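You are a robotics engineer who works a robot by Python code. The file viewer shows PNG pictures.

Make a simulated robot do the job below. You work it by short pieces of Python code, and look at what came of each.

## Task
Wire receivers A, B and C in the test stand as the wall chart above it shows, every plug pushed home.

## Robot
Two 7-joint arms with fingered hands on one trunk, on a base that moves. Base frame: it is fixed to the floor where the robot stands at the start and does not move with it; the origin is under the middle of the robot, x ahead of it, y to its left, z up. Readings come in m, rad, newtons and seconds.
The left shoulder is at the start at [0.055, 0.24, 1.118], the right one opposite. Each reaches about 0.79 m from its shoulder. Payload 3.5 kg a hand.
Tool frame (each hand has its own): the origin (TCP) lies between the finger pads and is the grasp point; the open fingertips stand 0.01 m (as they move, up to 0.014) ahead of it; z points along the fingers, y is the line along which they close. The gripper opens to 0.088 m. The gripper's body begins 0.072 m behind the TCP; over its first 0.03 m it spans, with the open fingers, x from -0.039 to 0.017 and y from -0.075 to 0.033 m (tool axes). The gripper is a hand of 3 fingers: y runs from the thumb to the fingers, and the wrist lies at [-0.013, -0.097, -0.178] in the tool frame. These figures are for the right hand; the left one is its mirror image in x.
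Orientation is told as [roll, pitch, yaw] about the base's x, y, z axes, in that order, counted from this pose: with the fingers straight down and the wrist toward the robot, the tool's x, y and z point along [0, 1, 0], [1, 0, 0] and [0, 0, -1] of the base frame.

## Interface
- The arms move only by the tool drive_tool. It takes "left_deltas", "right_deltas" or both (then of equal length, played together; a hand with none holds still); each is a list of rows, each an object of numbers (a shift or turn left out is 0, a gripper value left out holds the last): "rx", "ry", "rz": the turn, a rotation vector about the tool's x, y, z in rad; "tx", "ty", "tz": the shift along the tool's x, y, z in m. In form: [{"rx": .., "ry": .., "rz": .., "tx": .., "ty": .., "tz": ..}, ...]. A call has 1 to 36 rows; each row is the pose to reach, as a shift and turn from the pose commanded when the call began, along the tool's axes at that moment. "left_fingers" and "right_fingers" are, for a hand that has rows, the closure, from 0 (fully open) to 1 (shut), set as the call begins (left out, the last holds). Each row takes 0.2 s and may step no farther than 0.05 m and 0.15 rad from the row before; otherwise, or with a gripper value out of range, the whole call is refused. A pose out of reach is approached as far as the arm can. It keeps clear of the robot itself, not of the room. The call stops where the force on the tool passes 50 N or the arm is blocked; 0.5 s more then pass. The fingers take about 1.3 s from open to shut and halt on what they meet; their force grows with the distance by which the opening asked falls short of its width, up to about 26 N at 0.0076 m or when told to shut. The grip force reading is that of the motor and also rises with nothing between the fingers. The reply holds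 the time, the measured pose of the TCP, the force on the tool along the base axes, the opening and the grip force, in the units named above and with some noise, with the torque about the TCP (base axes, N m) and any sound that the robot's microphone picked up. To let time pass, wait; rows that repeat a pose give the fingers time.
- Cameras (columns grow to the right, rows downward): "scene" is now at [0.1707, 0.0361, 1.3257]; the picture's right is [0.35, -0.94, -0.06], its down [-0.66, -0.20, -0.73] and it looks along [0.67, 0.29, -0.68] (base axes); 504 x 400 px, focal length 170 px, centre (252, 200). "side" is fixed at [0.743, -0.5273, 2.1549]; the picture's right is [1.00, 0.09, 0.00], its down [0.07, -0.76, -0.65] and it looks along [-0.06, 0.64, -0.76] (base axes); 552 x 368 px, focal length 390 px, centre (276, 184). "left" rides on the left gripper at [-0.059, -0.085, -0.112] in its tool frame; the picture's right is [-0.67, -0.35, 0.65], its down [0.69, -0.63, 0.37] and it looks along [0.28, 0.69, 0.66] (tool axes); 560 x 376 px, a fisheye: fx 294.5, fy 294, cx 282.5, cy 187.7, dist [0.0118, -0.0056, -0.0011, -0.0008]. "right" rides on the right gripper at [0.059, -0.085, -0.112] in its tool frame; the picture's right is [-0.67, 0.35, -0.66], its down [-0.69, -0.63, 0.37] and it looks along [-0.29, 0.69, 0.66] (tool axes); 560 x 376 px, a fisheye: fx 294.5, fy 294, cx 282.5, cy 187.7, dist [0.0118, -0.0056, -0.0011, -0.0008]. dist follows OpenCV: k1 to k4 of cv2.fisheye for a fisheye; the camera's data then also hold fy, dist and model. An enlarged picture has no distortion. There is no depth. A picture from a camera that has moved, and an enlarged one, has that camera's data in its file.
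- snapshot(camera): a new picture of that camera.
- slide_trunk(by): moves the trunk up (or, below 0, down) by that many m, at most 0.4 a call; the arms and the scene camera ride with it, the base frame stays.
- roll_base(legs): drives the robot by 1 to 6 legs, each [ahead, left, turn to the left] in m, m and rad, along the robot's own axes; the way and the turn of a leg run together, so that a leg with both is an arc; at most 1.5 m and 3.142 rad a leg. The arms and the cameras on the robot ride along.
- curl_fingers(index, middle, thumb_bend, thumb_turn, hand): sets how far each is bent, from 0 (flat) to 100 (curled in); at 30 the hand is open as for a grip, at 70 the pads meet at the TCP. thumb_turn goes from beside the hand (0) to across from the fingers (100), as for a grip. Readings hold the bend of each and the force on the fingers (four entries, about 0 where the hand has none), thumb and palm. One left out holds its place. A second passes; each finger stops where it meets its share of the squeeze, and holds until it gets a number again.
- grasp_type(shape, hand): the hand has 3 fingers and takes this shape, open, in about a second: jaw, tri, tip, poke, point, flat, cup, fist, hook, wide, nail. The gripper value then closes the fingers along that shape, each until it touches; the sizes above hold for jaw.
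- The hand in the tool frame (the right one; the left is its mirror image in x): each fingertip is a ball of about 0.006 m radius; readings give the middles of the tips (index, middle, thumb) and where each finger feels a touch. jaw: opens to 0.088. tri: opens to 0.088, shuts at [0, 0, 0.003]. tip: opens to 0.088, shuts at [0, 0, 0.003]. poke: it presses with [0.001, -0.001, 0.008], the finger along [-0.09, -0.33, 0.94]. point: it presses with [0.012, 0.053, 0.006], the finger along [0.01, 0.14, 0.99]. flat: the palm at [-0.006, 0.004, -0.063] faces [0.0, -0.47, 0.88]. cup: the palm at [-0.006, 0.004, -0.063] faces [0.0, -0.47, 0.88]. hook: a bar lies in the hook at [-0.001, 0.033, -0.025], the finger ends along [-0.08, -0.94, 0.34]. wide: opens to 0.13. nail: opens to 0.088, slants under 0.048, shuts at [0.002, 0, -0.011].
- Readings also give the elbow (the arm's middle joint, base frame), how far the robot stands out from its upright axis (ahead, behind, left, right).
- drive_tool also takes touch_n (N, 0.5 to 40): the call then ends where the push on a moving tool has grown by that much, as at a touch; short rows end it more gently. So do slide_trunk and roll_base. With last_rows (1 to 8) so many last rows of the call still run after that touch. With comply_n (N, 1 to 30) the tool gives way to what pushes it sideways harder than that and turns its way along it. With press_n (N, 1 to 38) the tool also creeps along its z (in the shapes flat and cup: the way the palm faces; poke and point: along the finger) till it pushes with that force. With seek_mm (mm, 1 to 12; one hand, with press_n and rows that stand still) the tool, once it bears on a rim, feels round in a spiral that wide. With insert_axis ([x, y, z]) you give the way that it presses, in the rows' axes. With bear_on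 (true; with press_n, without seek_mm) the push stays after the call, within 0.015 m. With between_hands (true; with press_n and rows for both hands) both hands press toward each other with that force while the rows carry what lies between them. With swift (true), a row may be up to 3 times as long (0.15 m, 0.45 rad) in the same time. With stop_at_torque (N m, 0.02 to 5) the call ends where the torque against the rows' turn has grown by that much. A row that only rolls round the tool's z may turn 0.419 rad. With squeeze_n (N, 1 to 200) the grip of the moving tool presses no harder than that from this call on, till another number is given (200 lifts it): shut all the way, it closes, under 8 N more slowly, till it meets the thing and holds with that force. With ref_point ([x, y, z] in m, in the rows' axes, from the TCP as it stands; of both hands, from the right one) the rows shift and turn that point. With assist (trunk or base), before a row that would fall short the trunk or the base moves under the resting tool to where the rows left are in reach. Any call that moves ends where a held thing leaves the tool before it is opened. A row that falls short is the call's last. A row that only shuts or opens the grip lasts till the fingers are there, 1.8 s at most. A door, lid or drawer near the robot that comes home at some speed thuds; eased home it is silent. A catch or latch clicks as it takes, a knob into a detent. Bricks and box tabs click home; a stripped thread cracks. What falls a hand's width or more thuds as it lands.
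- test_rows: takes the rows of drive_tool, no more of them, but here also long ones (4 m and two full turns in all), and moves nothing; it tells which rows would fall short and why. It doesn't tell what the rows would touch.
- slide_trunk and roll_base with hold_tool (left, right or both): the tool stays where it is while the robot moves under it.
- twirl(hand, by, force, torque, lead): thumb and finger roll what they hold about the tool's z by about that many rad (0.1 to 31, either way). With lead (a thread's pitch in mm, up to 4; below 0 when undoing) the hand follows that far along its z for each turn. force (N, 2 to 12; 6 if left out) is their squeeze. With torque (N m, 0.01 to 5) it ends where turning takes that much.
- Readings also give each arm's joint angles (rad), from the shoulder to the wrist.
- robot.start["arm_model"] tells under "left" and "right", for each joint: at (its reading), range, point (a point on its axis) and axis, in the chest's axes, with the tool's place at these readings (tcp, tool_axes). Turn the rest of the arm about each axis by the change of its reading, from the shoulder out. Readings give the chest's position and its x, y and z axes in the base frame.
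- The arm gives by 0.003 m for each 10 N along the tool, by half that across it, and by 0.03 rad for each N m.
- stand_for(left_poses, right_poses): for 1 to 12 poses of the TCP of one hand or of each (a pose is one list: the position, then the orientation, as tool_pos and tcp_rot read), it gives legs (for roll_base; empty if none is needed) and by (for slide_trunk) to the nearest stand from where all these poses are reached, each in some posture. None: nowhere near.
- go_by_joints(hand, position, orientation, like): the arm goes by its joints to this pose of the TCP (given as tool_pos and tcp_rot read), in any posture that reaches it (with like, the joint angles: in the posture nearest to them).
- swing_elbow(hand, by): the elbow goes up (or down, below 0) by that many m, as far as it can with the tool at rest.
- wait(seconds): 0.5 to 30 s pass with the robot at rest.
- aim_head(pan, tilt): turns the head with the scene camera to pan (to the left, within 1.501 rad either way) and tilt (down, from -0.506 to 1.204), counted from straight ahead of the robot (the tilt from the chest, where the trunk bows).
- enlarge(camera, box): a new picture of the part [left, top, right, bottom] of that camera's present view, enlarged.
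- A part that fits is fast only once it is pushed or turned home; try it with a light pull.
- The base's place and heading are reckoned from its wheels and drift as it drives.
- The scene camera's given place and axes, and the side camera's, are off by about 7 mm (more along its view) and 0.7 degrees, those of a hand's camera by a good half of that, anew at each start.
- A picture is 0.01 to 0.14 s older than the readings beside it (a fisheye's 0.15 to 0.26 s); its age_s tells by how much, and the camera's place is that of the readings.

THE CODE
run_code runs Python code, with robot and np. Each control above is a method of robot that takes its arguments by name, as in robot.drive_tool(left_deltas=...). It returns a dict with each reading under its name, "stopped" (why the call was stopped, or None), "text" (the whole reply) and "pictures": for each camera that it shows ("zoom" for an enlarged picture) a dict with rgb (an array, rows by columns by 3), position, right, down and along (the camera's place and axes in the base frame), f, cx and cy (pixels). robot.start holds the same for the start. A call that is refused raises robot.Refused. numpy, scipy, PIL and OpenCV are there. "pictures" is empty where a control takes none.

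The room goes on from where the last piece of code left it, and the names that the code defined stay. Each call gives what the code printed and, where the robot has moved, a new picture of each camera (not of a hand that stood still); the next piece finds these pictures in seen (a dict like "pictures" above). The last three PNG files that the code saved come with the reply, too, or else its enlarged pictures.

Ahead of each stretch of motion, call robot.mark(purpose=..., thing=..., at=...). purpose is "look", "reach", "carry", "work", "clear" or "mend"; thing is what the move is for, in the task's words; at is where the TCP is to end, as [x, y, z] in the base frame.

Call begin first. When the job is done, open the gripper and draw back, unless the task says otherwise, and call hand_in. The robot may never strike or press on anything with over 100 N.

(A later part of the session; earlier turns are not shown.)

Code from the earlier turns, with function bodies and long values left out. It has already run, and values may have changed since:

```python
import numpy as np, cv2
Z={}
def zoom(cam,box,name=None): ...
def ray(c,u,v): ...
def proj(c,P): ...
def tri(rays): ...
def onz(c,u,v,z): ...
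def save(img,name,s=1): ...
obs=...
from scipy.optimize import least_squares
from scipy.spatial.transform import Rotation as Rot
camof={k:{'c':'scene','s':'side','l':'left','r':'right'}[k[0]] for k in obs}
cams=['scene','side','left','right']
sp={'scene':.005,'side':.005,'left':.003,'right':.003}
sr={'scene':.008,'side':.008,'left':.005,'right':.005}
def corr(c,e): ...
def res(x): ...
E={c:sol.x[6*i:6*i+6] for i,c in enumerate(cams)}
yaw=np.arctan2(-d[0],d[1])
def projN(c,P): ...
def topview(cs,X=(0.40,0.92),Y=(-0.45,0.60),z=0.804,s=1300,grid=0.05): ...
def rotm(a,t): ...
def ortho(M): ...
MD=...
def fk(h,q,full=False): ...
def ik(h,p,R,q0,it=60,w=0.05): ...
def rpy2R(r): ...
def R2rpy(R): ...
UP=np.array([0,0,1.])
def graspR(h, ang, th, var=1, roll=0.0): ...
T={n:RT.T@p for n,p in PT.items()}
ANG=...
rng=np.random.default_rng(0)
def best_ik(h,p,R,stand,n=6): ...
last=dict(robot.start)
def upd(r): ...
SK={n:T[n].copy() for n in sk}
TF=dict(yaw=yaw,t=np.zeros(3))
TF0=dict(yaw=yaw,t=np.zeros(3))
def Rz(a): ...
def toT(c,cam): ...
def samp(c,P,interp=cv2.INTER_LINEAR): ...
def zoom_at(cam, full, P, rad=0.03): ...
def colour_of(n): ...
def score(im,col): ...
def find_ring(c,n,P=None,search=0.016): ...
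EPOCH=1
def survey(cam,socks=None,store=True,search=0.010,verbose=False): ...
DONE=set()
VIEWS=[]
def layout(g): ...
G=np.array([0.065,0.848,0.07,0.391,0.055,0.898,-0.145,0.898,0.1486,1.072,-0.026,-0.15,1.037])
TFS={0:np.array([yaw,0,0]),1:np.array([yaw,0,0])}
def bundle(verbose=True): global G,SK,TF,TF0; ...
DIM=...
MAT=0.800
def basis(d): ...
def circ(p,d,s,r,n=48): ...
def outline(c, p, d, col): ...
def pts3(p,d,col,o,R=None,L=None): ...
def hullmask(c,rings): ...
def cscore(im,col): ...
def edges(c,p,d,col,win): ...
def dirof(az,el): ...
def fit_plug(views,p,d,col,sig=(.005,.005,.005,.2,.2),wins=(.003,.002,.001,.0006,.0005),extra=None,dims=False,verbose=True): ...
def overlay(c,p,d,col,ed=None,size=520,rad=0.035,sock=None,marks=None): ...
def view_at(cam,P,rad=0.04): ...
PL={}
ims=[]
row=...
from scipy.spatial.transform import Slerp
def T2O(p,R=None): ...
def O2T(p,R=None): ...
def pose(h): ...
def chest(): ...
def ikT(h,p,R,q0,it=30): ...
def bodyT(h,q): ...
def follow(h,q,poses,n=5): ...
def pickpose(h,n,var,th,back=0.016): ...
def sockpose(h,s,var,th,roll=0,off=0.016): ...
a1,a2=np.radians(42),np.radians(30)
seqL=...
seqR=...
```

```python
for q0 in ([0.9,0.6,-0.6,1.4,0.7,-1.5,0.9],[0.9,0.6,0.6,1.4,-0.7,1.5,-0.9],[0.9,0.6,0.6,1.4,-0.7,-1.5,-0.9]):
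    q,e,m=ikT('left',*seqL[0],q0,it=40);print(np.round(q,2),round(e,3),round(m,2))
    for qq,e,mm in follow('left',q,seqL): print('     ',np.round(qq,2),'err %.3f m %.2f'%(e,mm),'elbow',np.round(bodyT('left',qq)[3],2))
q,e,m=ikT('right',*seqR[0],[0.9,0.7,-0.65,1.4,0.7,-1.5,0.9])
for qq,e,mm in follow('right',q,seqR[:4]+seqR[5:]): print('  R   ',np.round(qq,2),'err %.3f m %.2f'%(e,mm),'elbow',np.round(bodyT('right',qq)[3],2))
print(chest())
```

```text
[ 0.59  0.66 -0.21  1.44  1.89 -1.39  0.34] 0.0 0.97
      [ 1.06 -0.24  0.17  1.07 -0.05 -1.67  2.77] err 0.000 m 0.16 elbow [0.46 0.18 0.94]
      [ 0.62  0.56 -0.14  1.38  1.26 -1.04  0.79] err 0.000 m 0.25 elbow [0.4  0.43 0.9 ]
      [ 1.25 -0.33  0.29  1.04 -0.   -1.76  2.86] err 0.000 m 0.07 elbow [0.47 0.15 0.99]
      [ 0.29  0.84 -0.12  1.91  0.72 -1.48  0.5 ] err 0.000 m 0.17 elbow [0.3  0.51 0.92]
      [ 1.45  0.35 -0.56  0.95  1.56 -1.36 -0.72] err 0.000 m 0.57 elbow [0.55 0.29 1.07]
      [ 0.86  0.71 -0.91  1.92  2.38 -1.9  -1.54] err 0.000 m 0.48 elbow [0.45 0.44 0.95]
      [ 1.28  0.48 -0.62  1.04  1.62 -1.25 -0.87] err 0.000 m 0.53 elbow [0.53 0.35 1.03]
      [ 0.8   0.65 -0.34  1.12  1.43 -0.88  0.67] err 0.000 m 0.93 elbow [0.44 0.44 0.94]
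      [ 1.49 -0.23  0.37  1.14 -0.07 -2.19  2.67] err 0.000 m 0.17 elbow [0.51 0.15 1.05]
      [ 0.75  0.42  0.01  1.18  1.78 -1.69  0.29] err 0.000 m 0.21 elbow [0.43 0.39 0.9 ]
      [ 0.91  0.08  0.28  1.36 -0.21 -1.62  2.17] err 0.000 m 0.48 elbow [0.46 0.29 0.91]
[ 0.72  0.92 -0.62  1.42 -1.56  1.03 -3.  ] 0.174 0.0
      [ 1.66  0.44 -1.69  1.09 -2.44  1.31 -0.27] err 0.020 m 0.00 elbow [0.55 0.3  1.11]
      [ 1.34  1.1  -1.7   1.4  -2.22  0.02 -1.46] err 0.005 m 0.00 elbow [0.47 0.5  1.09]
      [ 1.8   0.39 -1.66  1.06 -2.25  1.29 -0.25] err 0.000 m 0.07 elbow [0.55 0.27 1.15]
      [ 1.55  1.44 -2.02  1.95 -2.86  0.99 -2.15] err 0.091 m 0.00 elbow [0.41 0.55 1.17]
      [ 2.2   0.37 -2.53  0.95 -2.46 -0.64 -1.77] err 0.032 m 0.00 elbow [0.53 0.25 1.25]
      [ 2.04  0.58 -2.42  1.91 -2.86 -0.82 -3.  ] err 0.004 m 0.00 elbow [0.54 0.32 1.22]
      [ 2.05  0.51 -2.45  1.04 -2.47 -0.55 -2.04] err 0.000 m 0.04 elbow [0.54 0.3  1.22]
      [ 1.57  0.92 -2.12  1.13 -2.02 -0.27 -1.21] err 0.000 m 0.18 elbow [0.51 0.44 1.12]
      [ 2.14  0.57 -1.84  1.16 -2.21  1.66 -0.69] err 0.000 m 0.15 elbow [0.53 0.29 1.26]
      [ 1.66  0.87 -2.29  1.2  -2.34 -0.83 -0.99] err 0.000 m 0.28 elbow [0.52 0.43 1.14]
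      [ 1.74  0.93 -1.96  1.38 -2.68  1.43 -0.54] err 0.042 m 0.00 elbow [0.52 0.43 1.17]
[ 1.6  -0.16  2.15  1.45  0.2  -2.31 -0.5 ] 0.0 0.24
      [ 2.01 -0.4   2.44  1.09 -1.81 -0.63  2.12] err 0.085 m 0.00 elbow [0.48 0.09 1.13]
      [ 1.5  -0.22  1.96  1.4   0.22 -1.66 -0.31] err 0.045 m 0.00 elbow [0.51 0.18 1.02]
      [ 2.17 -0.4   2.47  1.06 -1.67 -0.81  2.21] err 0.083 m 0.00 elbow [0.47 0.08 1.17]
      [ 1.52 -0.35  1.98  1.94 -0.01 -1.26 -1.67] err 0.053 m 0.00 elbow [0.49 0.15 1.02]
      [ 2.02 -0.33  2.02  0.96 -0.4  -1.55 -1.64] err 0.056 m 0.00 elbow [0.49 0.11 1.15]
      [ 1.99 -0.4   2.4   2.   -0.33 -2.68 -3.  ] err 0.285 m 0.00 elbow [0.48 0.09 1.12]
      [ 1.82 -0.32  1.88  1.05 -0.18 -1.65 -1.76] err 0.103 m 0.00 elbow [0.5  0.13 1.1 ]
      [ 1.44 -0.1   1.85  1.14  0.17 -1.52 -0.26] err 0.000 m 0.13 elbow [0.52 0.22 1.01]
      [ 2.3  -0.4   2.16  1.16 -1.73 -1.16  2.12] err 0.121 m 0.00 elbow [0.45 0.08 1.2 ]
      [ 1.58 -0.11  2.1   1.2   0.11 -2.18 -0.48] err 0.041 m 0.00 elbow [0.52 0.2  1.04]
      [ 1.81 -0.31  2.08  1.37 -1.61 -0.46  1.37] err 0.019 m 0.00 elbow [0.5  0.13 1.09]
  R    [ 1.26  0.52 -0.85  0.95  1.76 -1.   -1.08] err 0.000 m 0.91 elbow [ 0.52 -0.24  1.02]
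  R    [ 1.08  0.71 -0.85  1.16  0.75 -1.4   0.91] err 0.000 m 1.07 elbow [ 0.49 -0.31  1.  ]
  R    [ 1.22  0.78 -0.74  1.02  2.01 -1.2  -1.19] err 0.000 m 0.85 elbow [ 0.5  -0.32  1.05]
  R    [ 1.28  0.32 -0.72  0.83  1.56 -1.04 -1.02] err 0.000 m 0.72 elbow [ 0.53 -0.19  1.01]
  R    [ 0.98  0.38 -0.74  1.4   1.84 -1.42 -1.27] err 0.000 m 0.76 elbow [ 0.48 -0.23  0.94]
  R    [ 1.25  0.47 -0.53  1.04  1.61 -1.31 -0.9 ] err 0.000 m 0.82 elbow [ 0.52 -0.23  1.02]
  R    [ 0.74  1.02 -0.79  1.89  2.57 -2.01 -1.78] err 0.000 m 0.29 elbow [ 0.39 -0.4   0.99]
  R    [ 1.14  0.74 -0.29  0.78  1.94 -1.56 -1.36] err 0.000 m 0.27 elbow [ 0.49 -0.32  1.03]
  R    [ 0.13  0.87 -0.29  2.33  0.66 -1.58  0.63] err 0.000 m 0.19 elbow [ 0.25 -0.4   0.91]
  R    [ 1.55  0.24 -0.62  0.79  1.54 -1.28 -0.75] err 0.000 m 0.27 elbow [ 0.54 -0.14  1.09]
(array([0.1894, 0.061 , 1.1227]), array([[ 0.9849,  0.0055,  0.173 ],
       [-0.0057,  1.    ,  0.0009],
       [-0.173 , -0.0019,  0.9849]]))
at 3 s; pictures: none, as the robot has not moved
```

```python
def jpath(h,q1,n=10):
    q0=np.array(last[h+'_joint angles']);pc,Rc=chest()
    for s in np.linspace(0,1,n+1):
        p,R,P,A=fk(h,q0+(q1-q0)*s,True);print('  ',np.round(Rc@p+pc,2),'wrist',np.round(Rc@P[5]+pc,2),'elbow',np.round(Rc@P[3]+pc,2))
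pL,RL=pickpose('left','w2a',1,a1);hovL=pL-RL[:,2]*0.09+[0,0,0.03]
qL,e,m=ikT('left',hovL,RL,[0.75,0.9,-0.6,1.5,1.9,-1.3,0.3],it=12);print(hovL,np.round(qL,2),e,m);jpath('left',qL)
rdyR=(np.array([0.70,-0.17,0.93]),graspR('right',-0.15,a2,2))
qR,e,m=ikT('right',*rdyR,[0.9,0.9,-0.8,1.5,1.8,-1.3,-1.0],it=12);print(np.round(qR,2),e,m);jpath('right',qR)
for roll in(-0.6,-0.8,-1.0,-1.2):
    o=follow('left',qL,[(hovL,RL),(pL,RL),sockpose('left','CL',1,a1,roll),sockpose('left','BV',1,a1,roll)])
    for qq,e,mm in o[1:]: print(roll,np.round(qq,2),'err %.3f m %.2f'%(e,mm),'elbow',np.round(bodyT('left',qq)[3],2))
```

```text
[0.7234 0.2995 0.9039] [ 0.79  0.98 -0.4   1.38  2.24 -1.36  0.35] 1.8832051551260712e-16 0.6210486202242942
   [0.48 0.44 1.24] wrist [0.38 0.45 1.42] elbow [0.24 0.59 1.21]
   [0.49 0.46 1.22] wrist [0.4 0.5 1.4] elbow [0.24 0.59 1.18]
   [0.51 0.48 1.2 ] wrist [0.43 0.54 1.37] elbow [0.24 0.6  1.16]
   [0.54 0.49 1.17] wrist [0.45 0.57 1.33] elbow [0.25 0.6  1.13]
   [0.56 0.49 1.13] wrist [0.48 0.59 1.29] elbow [0.27 0.6  1.1 ]
   [0.59 0.48 1.1 ] wrist [0.52 0.6  1.24] elbow [0.28 0.59 1.08]
   [0.63 0.46 1.06] wrist [0.56 0.6  1.19] elbow [0.3  0.59 1.05]
   [0.66 0.44 1.02] wrist [0.6  0.58 1.14] elbow [0.33 0.57 1.03]
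   [0.68 0.4  0.98] wrist [0.63 0.55 1.1 ] elbow [0.36 0.56 1.02]
   [0.71 0.35 0.94] wrist [0.67 0.51 1.06] elbow [0.39 0.54 1.01]
   [0.72 0.3  0.9 ] wrist [0.7  0.46 1.03] elbow [0.42 0.51 1.  ]
[ 0.82  1.23 -0.57  1.95  1.71 -1.06 -0.54] 2.8905164700602224e-16 0.5600062575556497
   [0.56 0.12 1.31] wrist [0.47 0.11 1.49] elbow [ 0.4  -0.16  1.41]
   [0.55 0.16 1.27] wrist [0.52 0.08 1.46] elbow [ 0.44 -0.18  1.38]
   [0.53 0.19 1.27] wrist [0.56 0.05 1.42] elbow [ 0.47 -0.21  1.34]
   [0.54 0.19 1.31] wrist [0.6  0.01 1.38] elbow [ 0.5  -0.24  1.3 ]
   [0.58 0.17 1.35] wrist [ 0.63 -0.02  1.34] elbow [ 0.51 -0.27  1.25]
   [0.66 0.13 1.36] wrist [ 0.65 -0.07  1.29] elbow [ 0.51 -0.3   1.21]
   [0.74 0.06 1.33] wrist [ 0.66 -0.11  1.25] elbow [ 0.5  -0.34  1.16]
   [ 0.8  -0.01  1.24] wrist [ 0.66 -0.15  1.2 ] elbow [ 0.48 -0.36  1.12]
   [ 0.82 -0.08  1.13] wrist [ 0.65 -0.19  1.16] elbow [ 0.46 -0.39  1.09]
   [ 0.78 -0.13  1.02] wrist [ 0.63 -0.22  1.12] elbow [ 0.42 -0.41  1.07]
   [ 0.7  -0.17  0.93] wrist [ 0.61 -0.25  1.09] elbow [ 0.39 -0.44  1.05]
-0.6 [ 1.05 -0.23  0.17  1.09 -0.   -1.66  2.77] err 0.000 m 0.17 elbow [0.46 0.18 0.94]
-0.6 [ 1.3  -0.39  0.39  0.98 -0.2  -1.73  2.8 ] err 0.000 m 0.01 elbow [0.47 0.13 1.  ]
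-0.8 [ 1.01 -0.19  0.18  1.17  0.2  -1.65  2.77] err 0.000 m 0.21 elbow [0.46 0.2  0.93]
-0.8 [ 1.24 -0.38  0.42  1.09 -0.03 -1.71  2.78] err 0.000 m 0.02 elbow [0.46 0.14 0.98]
-1.0 [ 0.96 -0.13  0.17  1.21  0.42 -1.61  2.8 ] err 0.000 m 0.21 elbow [0.46 0.22 0.92]
-1.0 [ 1.19 -0.37  0.45  1.17  0.14 -1.69  2.77] err 0.000 m 0.03 elbow [0.46 0.14 0.97]
-1.2 [ 0.92 -0.03  0.1   1.23  0.66 -1.53  2.84] err 0.000 m 0.16 elbow [0.46 0.25 0.91]
-1.2 [ 1.14 -0.35  0.47  1.23  0.32 -1.66  2.77] err 0.000 m 0.05 elbow [0.46 0.15 0.96]
at 3 s; pictures: none, as the robot has not moved
```

```python
def allsol(h,p,R,n=60):
    pc,Rc=chest();out=[]
    for i in range(n):
        lo,hi=MD[h]['rg'].T;q0=rng.uniform(lo,hi);q0[:4]=[rng.uniform(0.3,2),rng.uniform(-.2,1.5),rng.uniform(-2,0.5),1.3]
        q,e,m=ik(h,Rc.T@(p-pc),Rc.T@R,q0,it=30,w=0)
        if e<0.001 and m>0.08: out.append((q,bodyT(h,q)[3],m))
    out.sort(key=lambda a:(a[0][5]>0,a[0][2]));res=[]
    for o in out:
        if not res or np.abs(o[0]-res[-1][0]).max()>0.3: res.append(o)
    return res
for nm,ps in(('w2a',pickpose('left','w2a',1,a1)),('y4a',pickpose('left','y4a',1,a1)),('CL',sockpose('left','CL',1,a1,-0.7)),('BV',sockpose('left','BV',1,a1,-0.8))):
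    print(nm)
    for q,el,m in allsol('left',*ps,n=80): print('   ',np.round(q,2),np.round(el,2),round(m,2))
```

```text
w2a
    [ 1.76  0.96 -2.45  1.45 -2.06 -0.74 -1.3 ] [0.51 0.45 1.17] 0.11
    [ 1.57  1.09 -2.1   1.46 -2.57 -0.59 -1.04] [0.49 0.48 1.14] 0.29
    [ 1.1   1.15 -1.33  1.46  2.7  -0.64 -0.28] [0.44 0.52 1.06] 0.16
    [ 0.89  1.08 -0.99  1.45  2.38 -0.78 -0.02] [0.42 0.52 1.02] 0.48
    [ 0.71  0.92 -0.61  1.44  2.12 -1.03  0.19] [0.4  0.5  0.97] 0.75
    [ 0.59  0.68 -0.24  1.44  1.91 -1.37  0.33] [0.39 0.46 0.91] 0.96
    [ 0.57  0.44  0.07  1.44  1.76 -1.69  0.41] [0.39 0.41 0.88] 0.84
    [ 0.64  0.14  0.44  1.44  1.6  -2.1   0.45] [0.4  0.33 0.86] 0.54
    [ 0.9  -0.17  1.    1.46  1.35 -2.53  0.39] [0.44 0.24 0.9 ] 0.24
    [ 1.33 -0.26  1.69  1.46  0.77 -2.57 -0.03] [0.49 0.19 0.98] 0.14
    [ 1.55 -0.19  2.06  1.46  0.32 -2.38 -0.4 ] [0.51 0.18 1.03] 0.21
    [ 1.73  0.99 -2.39  1.45  0.63  0.71  1.51] [0.5  0.45 1.16] 0.17
    [ 1.55  1.1  -2.06  1.46  0.22  0.58  1.84] [0.48 0.49 1.13] 0.5
    [ 1.36  1.15 -1.75  1.46 -0.21  0.56  2.17] [0.46 0.51 1.1 ] 0.81
    [ 1.22  1.16 -1.52  1.46 -0.53  0.59  2.39] [0.45 0.52 1.08] 0.61
    [ 0.85  1.05 -0.91  1.45 -1.25  0.83  2.73] [0.42 0.52 1.01] 0.27
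    [ 0.61  0.74 -0.32  1.44 -1.91  1.29  2.73] [0.39 0.47 0.92] 0.28
    [ 0.61  0.24  0.31  1.44 -2.76  1.96  2.3 ] [0.39 0.36 0.86] 0.1
    [ 1.1  -0.24  1.33  1.46  2.1   2.63  1.22] [0.46 0.2  0.93] 0.16
y4a
    [ 1.43  1.09 -1.84  1.4  -1.32 -0.06 -2.24] [0.48 0.49 1.11] 0.73
    [ 1.38  1.1  -1.75  1.4  -0.83 -0.02 -2.8 ] [0.47 0.49 1.1 ] 0.2
    [ 1.36  1.1  -1.72  1.4   0.2  -0.01  2.43] [0.47 0.5  1.1 ] 0.57
    [ 1.35  1.1  -1.71  1.4   0.59 -0.02  2.04] [0.47 0.5  1.1 ] 0.85
    [ 1.17  1.1  -1.41  1.4   1.46 -0.18  1.1 ] [0.46 0.51 1.06] 1.11
    [ 0.94  1.03 -1.02  1.39  1.45 -0.4   1.  ] [0.43 0.51 1.02] 1.12
    [ 0.72  0.83 -0.54  1.38  1.37 -0.72  0.9 ] [0.41 0.49 0.95] 1.13
    [ 0.74  0.03  0.58  1.38  0.96 -1.53  0.49] [0.42 0.29 0.87] 0.43
    [ 1.38 -0.25  1.76  1.4   0.34 -1.7  -0.18] [0.5  0.18 0.99] 0.15
    [ 1.67  0.98 -2.28  1.39  1.68  0.33  1.1 ] [0.51 0.45 1.15] 0.29
    [ 1.47  1.08 -1.91  1.4   1.72  0.11  0.96] [0.48 0.49 1.12] 0.65
    [ 1.39  1.09 -1.77  1.4   2.13  0.03  0.51] [0.48 0.49 1.1 ] 0.73
    [ 1.37  1.1  -1.75  1.4   2.51  0.02  0.13] [0.47 0.49 1.1 ] 0.36
    [ 1.36  1.1  -1.72  1.4  -2.77  0.01 -0.89] [0.47 0.5  1.1 ] 0.09
    [ 1.34  1.1  -1.69  1.4  -2.19  0.02 -1.5 ] [0.47 0.5  1.09] 0.68
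    [ 1.27  1.1  -1.58  1.4  -1.78  0.08 -1.99] [0.46 0.5  1.08] 0.99
    [ 1.02  1.06 -1.16  1.4  -1.84  0.32 -2.27] [0.44 0.51 1.04] 0.73
    [ 0.8   0.93 -0.73  1.39 -2.03  0.59 -2.5 ] [0.42 0.5  0.98] 0.5
    [ 0.65  0.68 -0.3   1.38 -2.31  0.91 -2.79] [0.4  0.46 0.92] 0.22
    [ 1.02 -0.21  1.15  1.4   2.78  1.7   2.29] [0.45 0.22 0.92] 0.08
CL
    [ 2.02  0.3  -2.45  1.14  1.88 -0.61 -2.73] [0.54 0.24 1.19] 0.11
    [ 1.78  0.48 -1.92  1.15  1.53 -1.   -2.65] [0.55 0.3  1.14] 0.35
    [ 1.51  0.51 -1.43  1.15  1.3  -1.31 -2.71] [0.55 0.33 1.08] 0.29
    [ 1.35  0.46 -1.13  1.15  1.15 -1.48 -2.78] [0.53 0.33 1.03] 0.22
    [ 1.2   0.35 -0.81  1.14  0.96 -1.63 -2.9 ] [0.52 0.32 0.99] 0.11
    [ 1.02 -0.17  0.11  1.13  0.16 -1.68  2.81] [0.46 0.2  0.93] 0.19
    [ 1.96  0.37 -2.3   1.14 -1.76  0.72  0.09] [0.55 0.26 1.18] 0.26
    [ 1.78  0.48 -1.93  1.15 -2.14  0.99 -0.04] [0.55 0.3  1.14] 0.64
    [ 1.58  0.52 -1.55  1.15 -2.47  1.24 -0.23] [0.55 0.33 1.09] 0.39
    [ 1.4   0.48 -1.22  1.15 -2.77  1.43 -0.44] [0.54 0.33 1.05] 0.1
    [ 1.03  0.02 -0.2   1.13  2.54  1.73 -1.17] [0.48 0.25 0.94] 0.32
    [ 1.05 -0.27  0.29  1.13  2.16  1.62 -1.42] [0.45 0.18 0.94] 0.13
BV
    [ 1.7   0.44 -1.49  1.11  1.5  -1.3  -2.67] [0.55 0.29 1.13] 0.34
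    [ 1.45  0.35 -0.99  1.1   1.22 -1.61 -2.74] [0.54 0.29 1.06] 0.26
    [ 2.15  0.25 -2.41  1.1  -1.29  0.65 -0.06] [0.53 0.21 1.23] 0.15
    [ 1.84  0.44 -1.74  1.11 -2.11  1.13 -0.14] [0.55 0.28 1.16] 0.75
    [ 1.67  0.44 -1.43  1.11 -2.43  1.34 -0.28] [0.55 0.29 1.12] 0.43
    [ 1.51  0.39 -1.12  1.1  -2.74  1.53 -0.46] [0.55 0.29 1.07] 0.13
    [ 1.23  0.05 -0.36  1.09  2.72  1.84 -1.01] [0.51 0.24 0.99] 0.14
    [ 1.19 -0.18  0.04  1.09  2.34  1.83 -1.26] [0.48 0.18 0.97] 0.22
at 3 s; pictures: none, as the robot has not moved
```

```python
def ik0(h,p,R,q0):
    pc,Rc=chest();return ik(h,Rc.T@(p-pc),Rc.T@R,q0,it=30,w=0)
hovL=pL-RL[:,2]*0.05+[-0.01,0,0.03]
qL,e,m=ik0('left',hovL,RL,[1.36,1.15,-1.75,1.46,-0.21,0.56,2.17]);print(hovL,np.round(qL,2),e,m);jpath('left',qL)
rdyR=(np.array([0.64,-0.16,0.93]),graspR('right',-0.15,a2,2))
qR,e,m=ik0('right',*rdyR,[0.7,1.0,-0.7,2.0,1.7,-1.2,-0.6]);print(np.round(qR,2),e,m);jpath('right',qR)
```

```text
[0.7013 0.2756 0.8742] [ 1.52  1.28 -1.83  1.52 -0.27  0.67  2.25] 3.738376031934391e-16 0.7406038257094147
   [0.48 0.44 1.24] wrist [0.38 0.45 1.42] elbow [0.24 0.59 1.21]
   [0.54 0.45 1.23] wrist [0.42 0.48 1.39] elbow [0.25 0.59 1.19]
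   [0.61 0.47 1.2 ] wrist [0.47 0.51 1.35] elbow [0.26 0.6  1.17]
   [0.67 0.49 1.18] wrist [0.51 0.52 1.3 ] elbow [0.28 0.6  1.15]
   [0.73 0.5  1.15] wrist [0.56 0.52 1.25] elbow [0.3  0.59 1.13]
   [0.78 0.49 1.12] wrist [0.59 0.51 1.19] elbow [0.33 0.59 1.12]
   [0.82 0.45 1.09] wrist [0.63 0.49 1.14] elbow [0.35 0.58 1.12]
   [0.83 0.38 1.05] wrist [0.65 0.47 1.09] elbow [0.38 0.57 1.11]
   [0.81 0.32 1.  ] wrist [0.66 0.45 1.05] elbow [0.41 0.55 1.12]
   [0.77 0.27 0.94] wrist [0.67 0.43 1.02] elbow [0.43 0.54 1.13]
   [0.7  0.28 0.87] wrist [0.67 0.43 1.  ] elbow [0.45 0.52 1.15]
[ 0.65  1.29 -0.44  2.2   1.62 -1.07 -0.37] 2.813364029351252e-16 0.3157291328603362
   [0.56 0.12 1.31] wrist [0.47 0.11 1.49] elbow [ 0.4  -0.16  1.41]
   [0.55 0.16 1.27] wrist [0.52 0.08 1.45] elbow [ 0.44 -0.19  1.38]
   [0.53 0.18 1.26] wrist [0.56 0.05 1.41] elbow [ 0.48 -0.22  1.33]
   [0.53 0.19 1.29] wrist [0.59 0.01 1.37] elbow [ 0.5  -0.25  1.28]
   [0.56 0.16 1.33] wrist [ 0.62 -0.03  1.32] elbow [ 0.51 -0.29  1.24]
   [0.63 0.12 1.34] wrist [ 0.63 -0.07  1.27] elbow [ 0.51 -0.32  1.19]
   [0.7  0.06 1.31] wrist [ 0.63 -0.11  1.23] elbow [ 0.49 -0.35  1.14]
   [ 0.76 -0.01  1.23] wrist [ 0.62 -0.15  1.19] elbow [ 0.47 -0.38  1.11]
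   [ 0.77 -0.07  1.12] wrist [ 0.6  -0.19  1.15] elbow [ 0.43 -0.41  1.08]
   [ 0.72 -0.12  1.02] wrist [ 0.58 -0.22  1.12] elbow [ 0.39 -0.43  1.06]
   [ 0.64 -0.16  0.93] wrist [ 0.55 -0.24  1.09] elbow [ 0.35 -0.45  1.05]
at 3 s; pictures: none, as the robot has not moved
```

```python
def L(v): return [float(x) for x in v]
def mark(purpose,thing,p): robot.mark(purpose=purpose,thing=thing,at=L(np.round(T2O(np.array(p,float)),4)))
def rep(h,r=None):
    p,R=pose(h);F=Rz(TF['yaw']).T@np.array(last[h+'_contact_force'])
    print('t %.1f'%last['time'],h,'p',p,'F',np.round(F,1),'w',last[h+'_width'],'g',last[h+'_grip_force'],'ff',last[h+'_finger forces'],'q',np.round(last[h+'_joint angles'],2),'stop:',last.get('stopped'))
def gobj(h,p,R,like):
    po,Ro=T2O(p,R);r=upd(robot.go_by_joints(hand=h,position=L(po),orientation=L(R2rpy(Ro)),like=L(like)));rep(h);return r
mark('reach','red lead plug',rdyR[0])
r=gobj('right',*rdyR,qR)
mark('reach','white lead plug',hovL)
r=upd(robot.grasp_type(shape='tip',hand='left'))
r=gobj('left',hovL,RL,qL);print(r['text'])
```

```text
t 7.0 right p [ 0.6418 -0.1605  0.9284] F [-0.1  0.4 -0.4] w 0.0878 g 0.2 ff [0.0, 0.0, 0.1, 0.0, 0.0, 0.0] q [ 0.65  1.3  -0.44  2.21  1.62 -1.07 -0.37] stop: None
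t 12.6 left p [0.7018 0.2755 0.8751] F [-0.2 -0.4  0.4] w 0.088 g 0.0 ff [0.0, 0.0, 0.0, 0.0, 0.0, 0.0] q [ 1.57  1.3  -1.87  1.55 -0.24  0.66  2.23] stop: None
time: 12.6
left_tool_pos: [0.5383, 0.5341, 0.8751]
left_tcp_rot: [-0.732, 0.002, -0.062]
left_contact_force: [0.0, -0.4, 0.4]
left_torque: [0.02, 0.0, 0.0]
left_width: 0.088
left_grip_force: 0.0
left_shape: tip
left_bend: [30.0, 93.0, 30.0, 97.0]
left_finger forces: [0.0, 0.0, 0.0, 0.0, 0.0, 0.0]
left_fingertips: [[0.0004, 0.0489, 0.0024], [0.0064, -0.0031, -0.0401], [0.0008, -0.0501, 0.0007]]
left_joint angles: [1.571, 1.304, -1.869, 1.552, -0.241, 0.658, 2.234]
left_elbow: [0.2052, 0.664, 1.1581]
right_tool_pos: [0.6557, 0.1096, 0.9284]
right_tcp_rot: [-0.519, -0.002, 1.829]
right_contact_force: [-0.1, 0.1, -0.3]
right_torque: [0.01, -0.02, 0.0]
right_width: 0.0878
right_grip_force: 0.0
right_shape: jaw
right_bend: [30.0, 30.0, 30.0, 97.0]
right_finger forces: [0.1, 0.1, 0.0, 0.0, 0.1, 0.0]
right_fingertips: [[0.0051, 0.0491, 0.0018], [-0.0095, 0.0501, 0.003], [-0.0004, -0.05, 0.0009]]
right_joint angles: [0.648, 1.297, -0.417, 2.213, 1.627, -1.087, -0.361]
right_elbow: [0.5082, -0.2735, 1.0483]
trunk travel left (down, up): [-0.2, 0.255]
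robot x, y, heading: [0.1344, 0.1226, 0.404]
stands out: [0.594, 0.256, 0.54, 0.583]
chest position: [0.155, 0.1327, 1.1193]
chest axes: [[0.9058, 0.3848, -0.1774], [-0.391, 0.9204, 0.0], [0.1633, 0.0694, 0.9841]]
head pan, tilt: [0.0, 0.62]
at 13 s; pictures: scene, right, left, side
```

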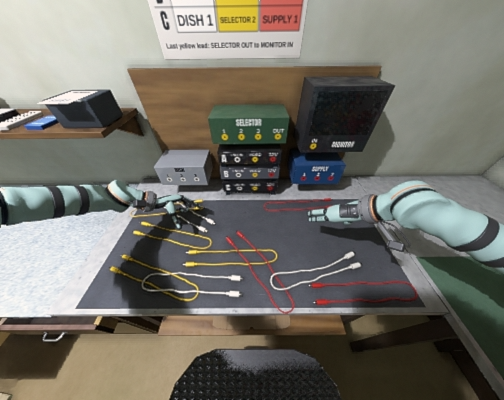

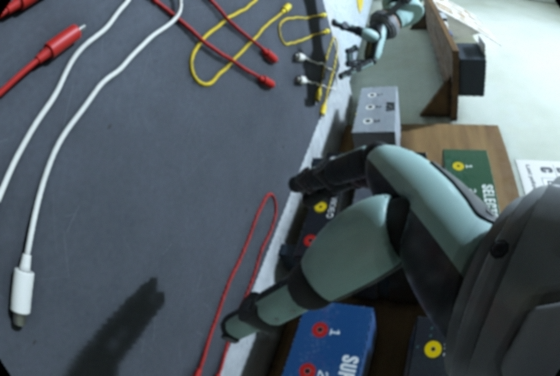

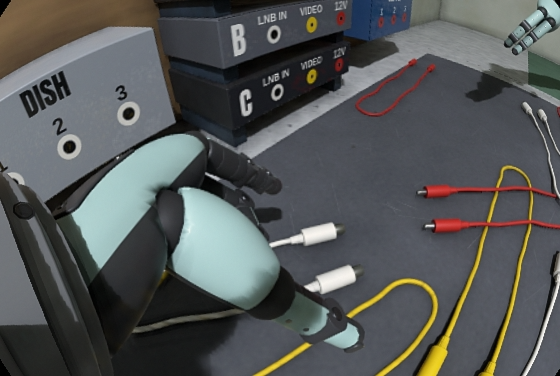

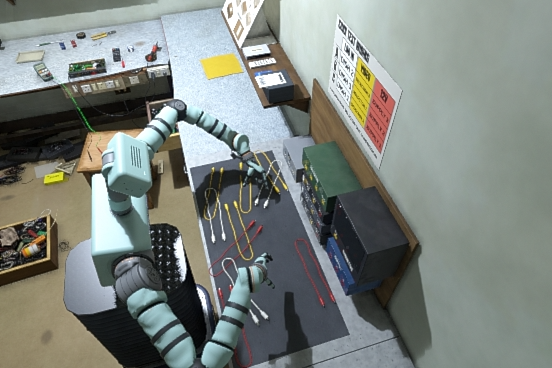

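```python
for cam in ['scene','left','right']: survey(cam,search=0.012,verbose=True)
bundle()
def locate(n,camsl,p=None,d=None,free=False,size=400):
    if p is None: p,d=PL[n]
    vs=[view_at(c,p-0.013*d) for c in camsl];vs=[v for v in vs if v is not None];row=[];out=[]
    for v in vs:
        print(v['cam'],end=' ');pp,dd,ed=fit_plug([v],p,d,n[0],sig=(.005,.005,1e-5,.2,1e-4),wins=(.005,.003,.002,.001,.0006));row.append(overlay(v,pp,dd,n[0],ed[0],size=size));out.append((pp,dd))
    save(np.hstack(row),'a.png');return out,vs
o,vs=locate('w2a',['left','scene','side'])
rep('left');print(pose('left')[0])
```

```text
scene  CP(-0.0,-0.2) CV(0.0,-0.2) CL(0.0,-0.2) BP(-0.0,0.0) BV(0.0,0.1) BL(-0.0,0.1) AP(0.0,-0.1) AV(0.0,-0.1) AL(0.1,-0.1) D1(0.1,-0.2) P1(-0.1,-0.3) S1(0.1,0.0) D2(0.2,-0.3) P2(0.0,-0.2) S2(0.0,0.0) D3(0.1,-0.2) P3(-0.1,-0.2) S3(0.0,0.1) SO(0.0,0.1) MI(-0.1,-0.0)
left  CP(-6.1,1.7) CV(-5.2,1.7) CL(-4.3,1.8) BP(-6.5,2.7) BV(-5.5,2.8) BL(-4.5,2.8) P1(-8.4,2.2) D2(-1.3,2.4) P2(-9.5,2.0) D3(-2.1,2.4) P3(-10.4,2.0)
right  D1(-6.1,2.4) P1(1.5,2.2) S1(-2.3,0.2) D2(-5.0,2.3) D3(-4.0,2.1) MI(1.6,0.7)
G [ 0.065   0.8516  0.07    0.3935  0.055   0.9015 -0.1464  0.9016  0.1487
  1.0766 -0.0263 -0.1513  1.0415]
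E {'scene': array([-0.0038,  0.0038, -0.0153,  0.0072, -0.0086,  0.0035]), 'side': array([-0.0039, -0.0017, -0.0035,  0.0005, -0.0041, -0.0013]), 'left': array([-0.0062, -0.0011,  0.0054,  0.0041, -0.0069,  0.0017]), 'right': array([-0.0013, -0.0051, -0.008 , -0.0001, -0.0022, -0.0056])}
TF {0: array([0.3941, 0.0022, 0.0081]), 1: array([0.4068, 0.0014, 0.0063])} rms 0.3457497600879826
sd [0.2 1.5 0.2 0.8 0.1 1.5 0.5 1.4 0.3 1.2 0.3 0.5 1.2 1.3 1.6 1.2 1.8 1.7
 1.5 4.1 3.8 4.7 2.6 2.9 3.4 1.2 1.5 1.2 1.4 1.4 1.6 1.1 1.1 1.  1.8 1.1
 1.3 2.3 1.2 2.2 1.9 0.9 1.6]
view [[-0.   0.  -0.  -0.1 -0.   0.1]
 [ 0.1  0.1 -0.3  0.   0.3  0.6]
 [-0.1 -0.1  0.2  0.   0.   0.4]
 [-0.  -0.1 -0.   0.2 -0.1 -0.2]
 [-0.  -0.  -0.   0.  -0.1 -0. ]
 [ 0.  -0.2 -0.   0.5 -0.2  0.1]
 [-0.1  0.  -0.1 -0.4 -0.5 -0.4]
 [ 0.   0.1  0.  -0.   0.   0.1]
 [-0.1  0.   0.4 -0.3 -0.2 -0.7]
 [ 0.2  0.  -0.1  0.3  0.3 -0.2]]
left fit p [0.6889 0.2315 0.807 ] az -118.7 el -0.0 n [58] sd mm [0.11 0.11 0.01] deg [0.5 0. ] 
scene fit p [0.6896 0.2328 0.807 ] az -119.0 el 0.0 n [47] sd mm [0.21 0.25 0.01] deg [0.7 0. ] 
side fit p [0.6883 0.232  0.807 ] az -119.1 el 0.0 n [48] sd mm [0.22 0.3  0.01] deg [0.7 0. ] 
t 12.6 left p [0.7019 0.2723 0.8751] F [-0.2 -0.4  0.4] w 0.088 g 0.0 ff [0.0, 0.0, 0.0, 0.0, 0.0, 0.0] q [ 1.57  1.3  -1.87  1.55 -0.24  0.66  2.23] stop: None
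[0.7019 0.2723 0.8751]
at 13 s; pictures: a.png
```

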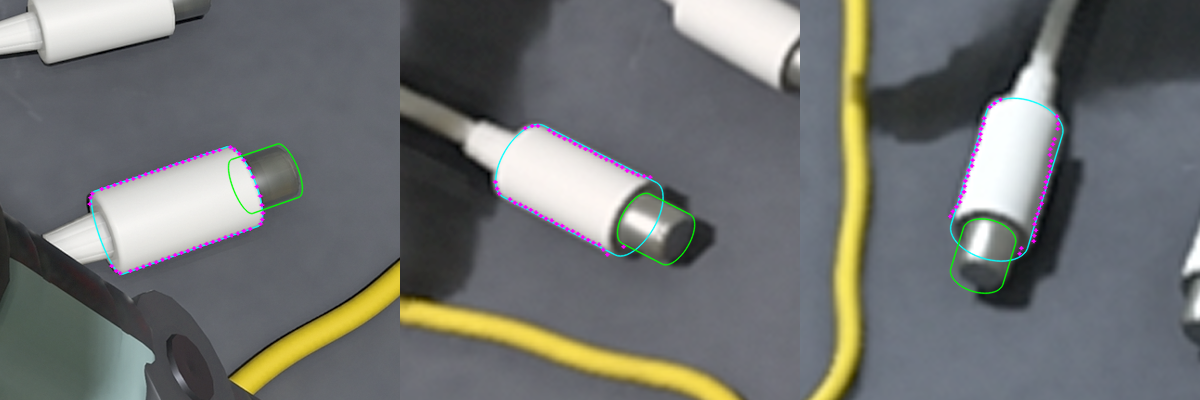

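```python
pp,dd,ed=fit_plug(vs,*o[0],'w',sig=(.005,.005,.005,.2,1e-4),wins=(.002,.001,.0006))
MAT=pp[2]-0.007;print('MAT',MAT);PL['w2a']=(pp,dd)
CMD={}
def sync(h): CMD[h]=(np.array(last[h+'_tool_pos']),rpy2R(last[h+'_tcp_rot']))
def cmd(h): return O2T(*CMD[h])
sync('left');sync('right')
def rows_of(h,poses):
    p0,R0_=cmd(h);out=[]
    for p,R in poses:
        t=R0_.T@(p-p0);r=Rot.from_matrix(R0_.T@R).as_rotvec()
        out.append(dict(tx=float(t[0]),ty=float(t[1]),tz=float(t[2]),rx=float(r[0]),ry=float(r[1]),rz=float(r[2])))
    return out
def path(h,wps,step=0.04,astep=0.13,nmin=3,smooth=True,start=None):
    # smooth path through waypoints (p,R), corners rounded, eased at both ends
    pts=[start or cmd(h)]+list(wps);D=[]
    for (pa,Ra),(pb,Rb2) in zip(pts[:-1],pts[1:]):
        c=max(np.linalg.norm(pb-pa)/step,Rot.from_matrix(Ra.T@Rb2).magnitude()/astep,1e-3);k=max(2,int(c*20));sl=Slerp([0,1],Rot.from_matrix([Ra,Rb2]))
        for s in np.arange(k)/k: D.append(np.r_[pa+(pb-pa)*s,sl(s).as_quat()])
    D.append(np.r_[pts[-1][0],Rot.from_matrix(pts[-1][1]).as_quat()]);D=np.array(D)
    for i in range(1,len(D)):
        if D[i,3:]@D[i-1,3:]<0: D[i,3:]*=-1
    if smooth and len(wps)>1:
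        w=min(10,len(D)//3);Pd=np.vstack([2*D[0]-D[w:0:-1],D,2*D[-1]-D[-2:-w-2:-1]]);D=np.array([Pd[i:i+2*w+1].mean(0) for i in range(len(D))])
    cost=(len(D)-1)/20;n=max(nmin,int(np.ceil(cost+1.5)));v=np.minimum(1,np.minimum(np.arange(n)+1,n-np.arange(n))/2.2);s=np.cumsum(v)/v.sum()*(len(D)-1)
    Dn=np.array([np.interp(s,np.arange(len(D)),D[:,j]) for j in range(7)]).T
    out=[(d[:3],Rot.from_quat(d[3:]).as_matrix()) for d in Dn];out[-1]=pts[-1];return out
def drive(h,poses,fingers=None,quiet=False,**kw):
    a={h+'_deltas':rows_of(h,poses)}
    if fingers is not None: a[h+'_fingers']=float(fingers)
    r=upd(robot.drive_tool(**a,**kw))
    if r.get('stopped') or 'press_n' in kw or 'comply_n' in kw: sync(h)
    else: CMD[h]=T2O(*poses[-1])
    if not quiet: rep(h)
    ex=[l for l in r['text'].split('\n') if not l.startswith(('left_','right_','time','trunk travel','robot x','stands out','chest','head pan'))]
    if ex: print('  >>',' | '.join(ex))
    return r
def test(h,poses):
    r=robot.test_rows(**{h+'_deltas':rows_of(h,poses)});print('test:',r['text']);return r
h='left';pg,Rg=pickpose(h,'w2a',1,a1,back=0.016)
tgt=pg-Rg[:,2]*0.003+[0,0,0.014]
ps=path(h,[(tgt,Rg)],step=0.02,nmin=6);test(h,ps)
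mark('reach','white lead plug',pg)
r=drive(h,ps,fingers=0.68);print(last['left_fingertips'],last['left_bend'],tgt)
```

```text
fit p [0.6887 0.232  0.8081] az -118.8 el -0.0 n [58, 46, 48] sd mm [0.09 0.1  0.12] deg [0.4 0. ] 
MAT 0.8010527578226989
test: every row is in reach
left fingertips at the last pose, as now bent (base frame): [[0.592, 0.504, 0.822], [0.543, 0.542, 0.848], [0.493, 0.514, 0.822]]
t 14.3 left p [0.6966 0.2506 0.8236] F [0.7 1.1 0.7] w 0.0256 g 0.1 ff [0.0, 0.1, 0.1, 0.1, 0.0, 0.0] q [ 1.44  1.19 -1.81  1.49 -0.2   0.61  2.15] stop: None
  >> left joints allow a turn about the tool's z of: [1.222, -0.698]
[[-0.0006, 0.013, 0.0017], [0.0078, -0.0028, -0.0413], [-0.0005, -0.0135, 0.0019]] [66.0, 94.0, 59.0, 100.0] [0.6974 0.2478 0.8243]
at 14 s; pictures: scene, left, side
```

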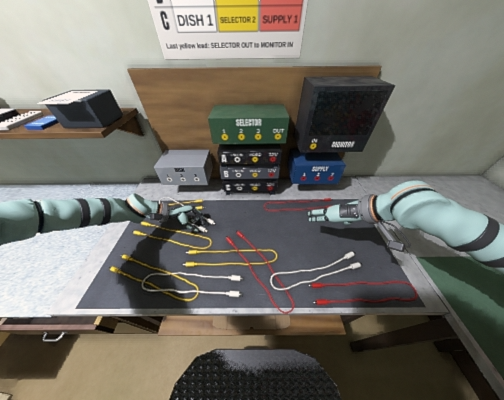

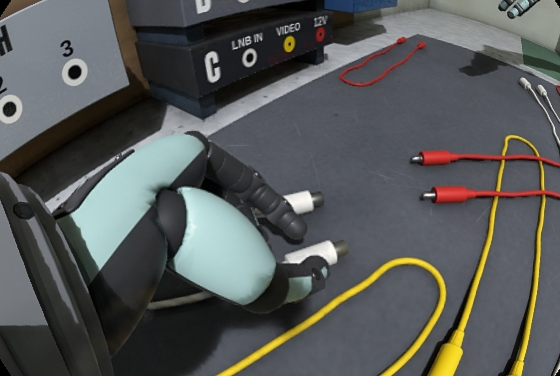

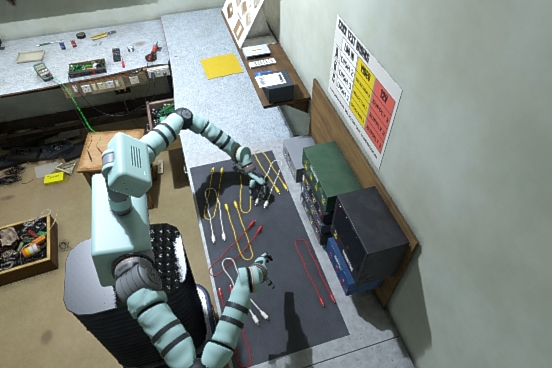

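```python
CAMT={}
for hh in('left','right'):
    c=robot.start['pictures'][hh];print(hh,(c['position']-np.array(robot.start[hh+'_tool_pos']))@rpy2R(robot.start[hh+'_tcp_rot']))
c=robot.snapshot(camera='left')['pictures']['left'];print('now',(c['position']-np.array(last['left_tool_pos']))@rpy2R(last['left_tcp_rot']),c['age_s'],c['position'],r['pictures']['left']['position'],seen['left']['position'])
def tipsT(h):
    p,R=pose(h);return np.array(last[h+'_fingertips'])@R.T+p
tp=tipsT('left');print(tp)
row=[]
for cam in('left','scene','side'):
    v=view_at(cam,tp[[0,2]].mean(0),0.05);row.append(overlay(v,PL['w2a'][0],PL['w2a'][1],'w',size=520,rad=0.05,marks=tp))
save(np.hstack(row),'a.png')
```

```text
left [-0.0592 -0.0863 -0.113 ]
right [ 0.0597 -0.0842 -0.1115]
Traceback (most recent call last):
  File "code26", line 5, in <module>
    c=robot.snapshot(camera='left')['pictures']['left'];print('now',(c['position']-np.array(last['left_tool_pos']))@rpy2R(last['left_tcp_rot']),c['age_s'],c['position'],r['pictures']['left']['position'],seen['left']['position'])
                                                                                                                                                                         ~~~~~~~~~~~~~^^^^^^^^
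KeyError: 'left'
at 14 s; pictures: none, as the robot has not moved
```

```python
c=robot.snapshot(camera='left')['pictures']['left'];print('now',(c['position']-np.array(last['left_tool_pos']))@rpy2R(last['left_tcp_rot']),c['age_s'],c['position'],seen['left']['position'])
def tipsT(h):
    p,R=pose(h);return np.array(last[h+'_fingertips'])@R.T+p
tp=tipsT('left');print(tp)
row=[]
for cam in('left','scene','side'):
    v=view_at(cam,tp[[0,2]].mean(0),0.05);row.append(overlay(v,PL['w2a'][0],PL['w2a'][1],'w',size=520,rad=0.05,marks=tp))
save(np.hstack(row),'a.png')
```

```text
now [-0.0602 -0.0844 -0.1114] 0.168 [0.4608 0.5496 0.9467] [0.4608 0.5496 0.9467]
[[0.7072 0.2429 0.8227]
 [0.7102 0.2812 0.8491]
 [0.684  0.2556 0.8225]]
at 14 s; pictures: a.png
```

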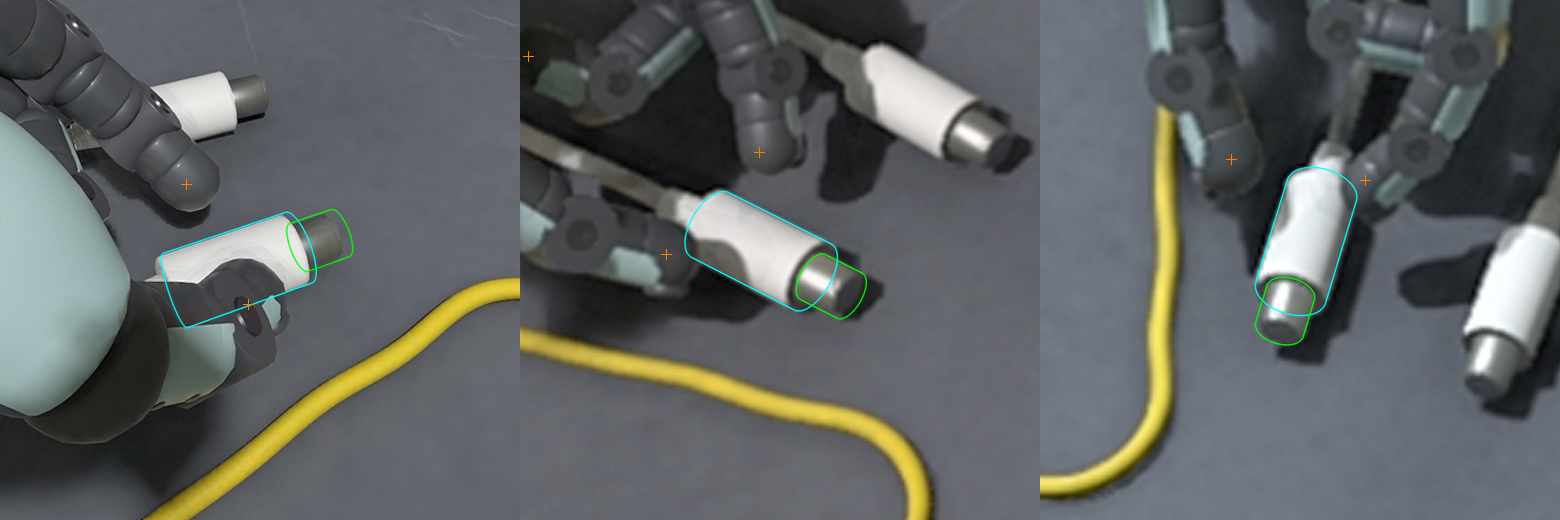

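```python
h='left';pg,Rg=pickpose(h,'w2a',1,a1,back=0.016);pg=pg-Rg[:,2]*0.002
c0=cmd(h)[0];print(c0,pg)
zs=[0.0150,0.014,0.011,0.007,0.004,0.0025,0.0015,0.0005,-0.0005,-0.0015,-0.0025,-0.0035,-0.0045]
ps=[(pg+[0,0,z],Rg) for z in zs]
r=drive(h,ps,fingers=0.57,touch_n=2.0);print(last['left_fingertips'],last['left_bend'],tipsT(h))
tp=tipsT('left');row=[]
for cam in('left','scene','side'):
    v=view_at(cam,tp[[0,2]].mean(0),0.05);row.append(overlay(v,PL['w2a'][0],PL['w2a'][1],'w',size=450,rad=0.05,marks=tp))
save(np.hstack(row),'a.png')
```

```text
[0.6974 0.2478 0.8243] [0.697  0.2472 0.8095]
t 17.1 left p [0.6965 0.2465 0.8103] F [ 0.1 -0.6  0.3] w 0.0394 g 0.1 ff [0.1, 0.1, 0.0, 0.0, 0.0, 0.0] q [ 1.41  1.17 -1.8   1.47 -0.19  0.6   2.13] stop: stopped in row 9 (left hand): the force on the tool changed by as much as was asked; the commanded pose now lies on the row's line, as far along as the tool got
  >> left joints allow a turn about the tool's z of: [1.222, -0.698] | stopped in row 9 (left hand): the force on the tool changed by as much as was asked; the commanded pose now lies on the row's line, as far along as the tool got
[[0.0001, 0.0254, 0.0033], [0.0082, -0.003, -0.04], [-0.0006, -0.0264, 0.0019]] [52.0, 93.0, 52.0, 100.0] [[0.7177 0.2324 0.8078]
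 [0.7096 0.2767 0.8346]
 [0.6725 0.2577 0.8093]]
at 17 s; pictures: scene, left, side, a.png
```

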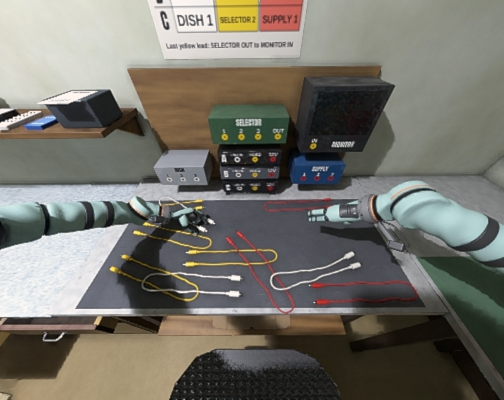

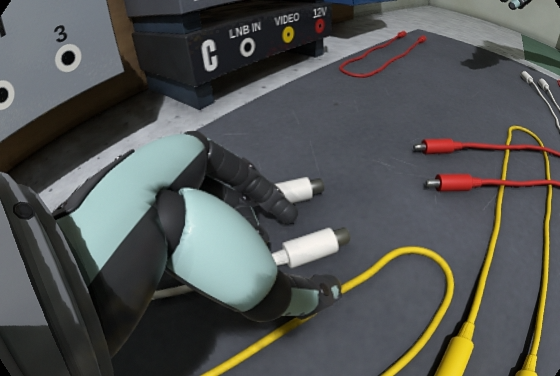

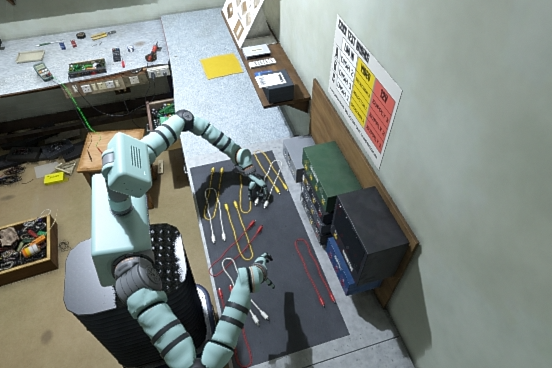

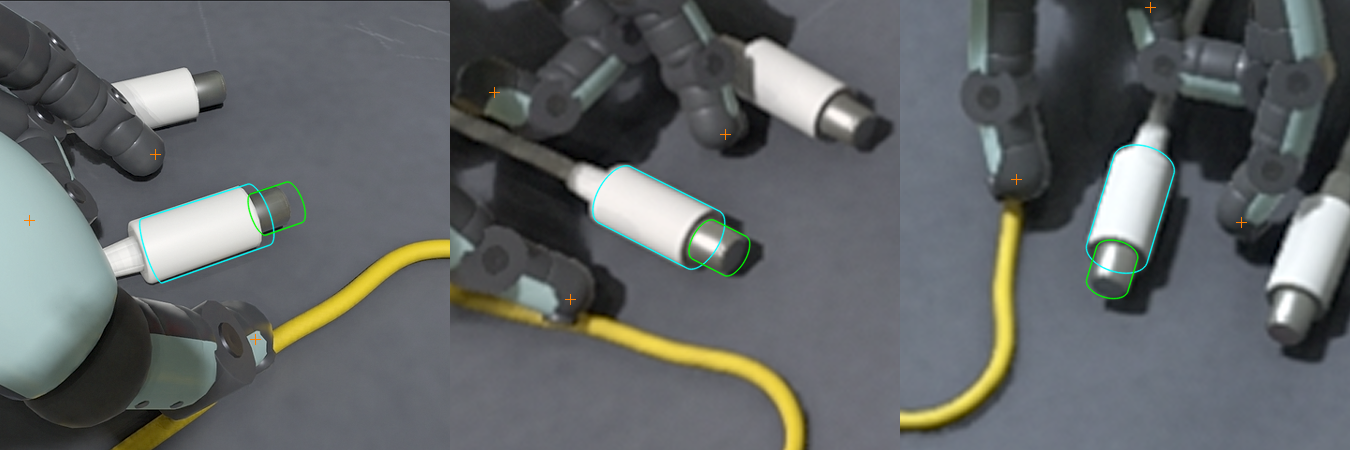

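```python
h='left';p,R=cmd(h);p=p+[0,0,-0.0008]
r=drive(h,[(p,R)],fingers=1.0);print(last['left_fingertips'],last['left_bend'],tipsT(h))
print(r['text'])
tp=tipsT('left');row=[]
for cam in('left','scene','side'):
    v=view_at(cam,tp[[0,2]].mean(0),0.05);row.append(overlay(v,PL['w2a'][0],PL['w2a'][1],'w',size=450,rad=0.04,marks=tp))
save(np.hstack(row),'a.png')
```

```text
t 19.9 left p [0.6959 0.2476 0.8153] F [-0.5  0.9 12.4] w 0.0 g 22.7 ff [18.5, 0.1, 0.1, 0.0, 20.3, 0.0] q [ 1.42  1.17 -1.8   1.47 -0.19  0.61  2.13] stop: None
  >> left joints allow a turn about the tool's z of: [1.222, -0.698]
[[-0.0028, -0.0039, 0.0011], [0.0078, -0.0033, -0.0446], [-0.0027, -0.014, 0.0009]] [72.0, 97.0, 59.0, 100.0] [[0.6911 0.247  0.8164]
 [0.7102 0.2805 0.8431]
 [0.6823 0.2521 0.8164]]
time: 19.9
left_tool_pos: [0.5425, 0.509, 0.8153]
left_tcp_rot: [-0.737, 0.0, -0.096]
left_contact_force: [-0.8, 0.6, 12.4]
left_torque: [-0.02, 0.14, -0.01]
left_width: 0.0
left_grip_force: 22.7
left_shape: tip
left_bend: [72.0, 97.0, 59.0, 100.0]
left_finger forces: [18.5, 0.1, 0.1, 0.0, 20.3, 0.0]
left_fingertips: [[-0.0028, -0.0039, 0.0011], [0.0078, -0.0033, -0.0446], [-0.0027, -0.014, 0.0009]]
left_touch: [[0.0008, -0.0028, 0.0053], -, [-0.0003, -0.0137, 0.0054]]
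left_joint angles: [1.419, 1.173, -1.801, 1.468, -0.192, 0.611, 2.131]
left_elbow: [0.2285, 0.6492, 1.1118]
right_tool_pos: [0.6542, 0.1096, 0.9291]
right_tcp_rot: [-0.519, -0.002, 1.829]
right_contact_force: [-1.1, 0.2, 0.1]
right_torque: [-0.01, 0.03, 0.02]
right_width: 0.0878
right_grip_force: 0.2
right_shape: jaw
right_bend: [30.0, 30.0, 30.0, 97.0]
right_finger forces: [0.1, 0.1, 0.1, 0.0, 0.0, 0.1]
right_fingertips: [[0.0051, 0.0491, 0.0018], [-0.0095, 0.0501, 0.003], [-0.0004, -0.05, 0.0009]]
right_joint angles: [0.649, 1.293, -0.419, 2.21, 1.627, -1.087, -0.363]
right_elbow: [0.5091, -0.2743, 1.0504]
left joints allow a turn about the tool's z of: [1.222, -0.698]
trunk travel left (down, up): [-0.197, 0.257]
robot x, y, heading: [0.1344, 0.1226, 0.404]
stands out: [0.591, 0.256, 0.524, 0.584]
chest position: [0.1534, 0.1316, 1.1195]
chest axes: [[0.9061, 0.385, -0.1755], [-0.391, 0.9204, 0.0005], [0.1618, 0.0682, 0.9845]]
head pan, tilt: [0.0, 0.62]
at 20 s; pictures: scene, left, side, a.png
```

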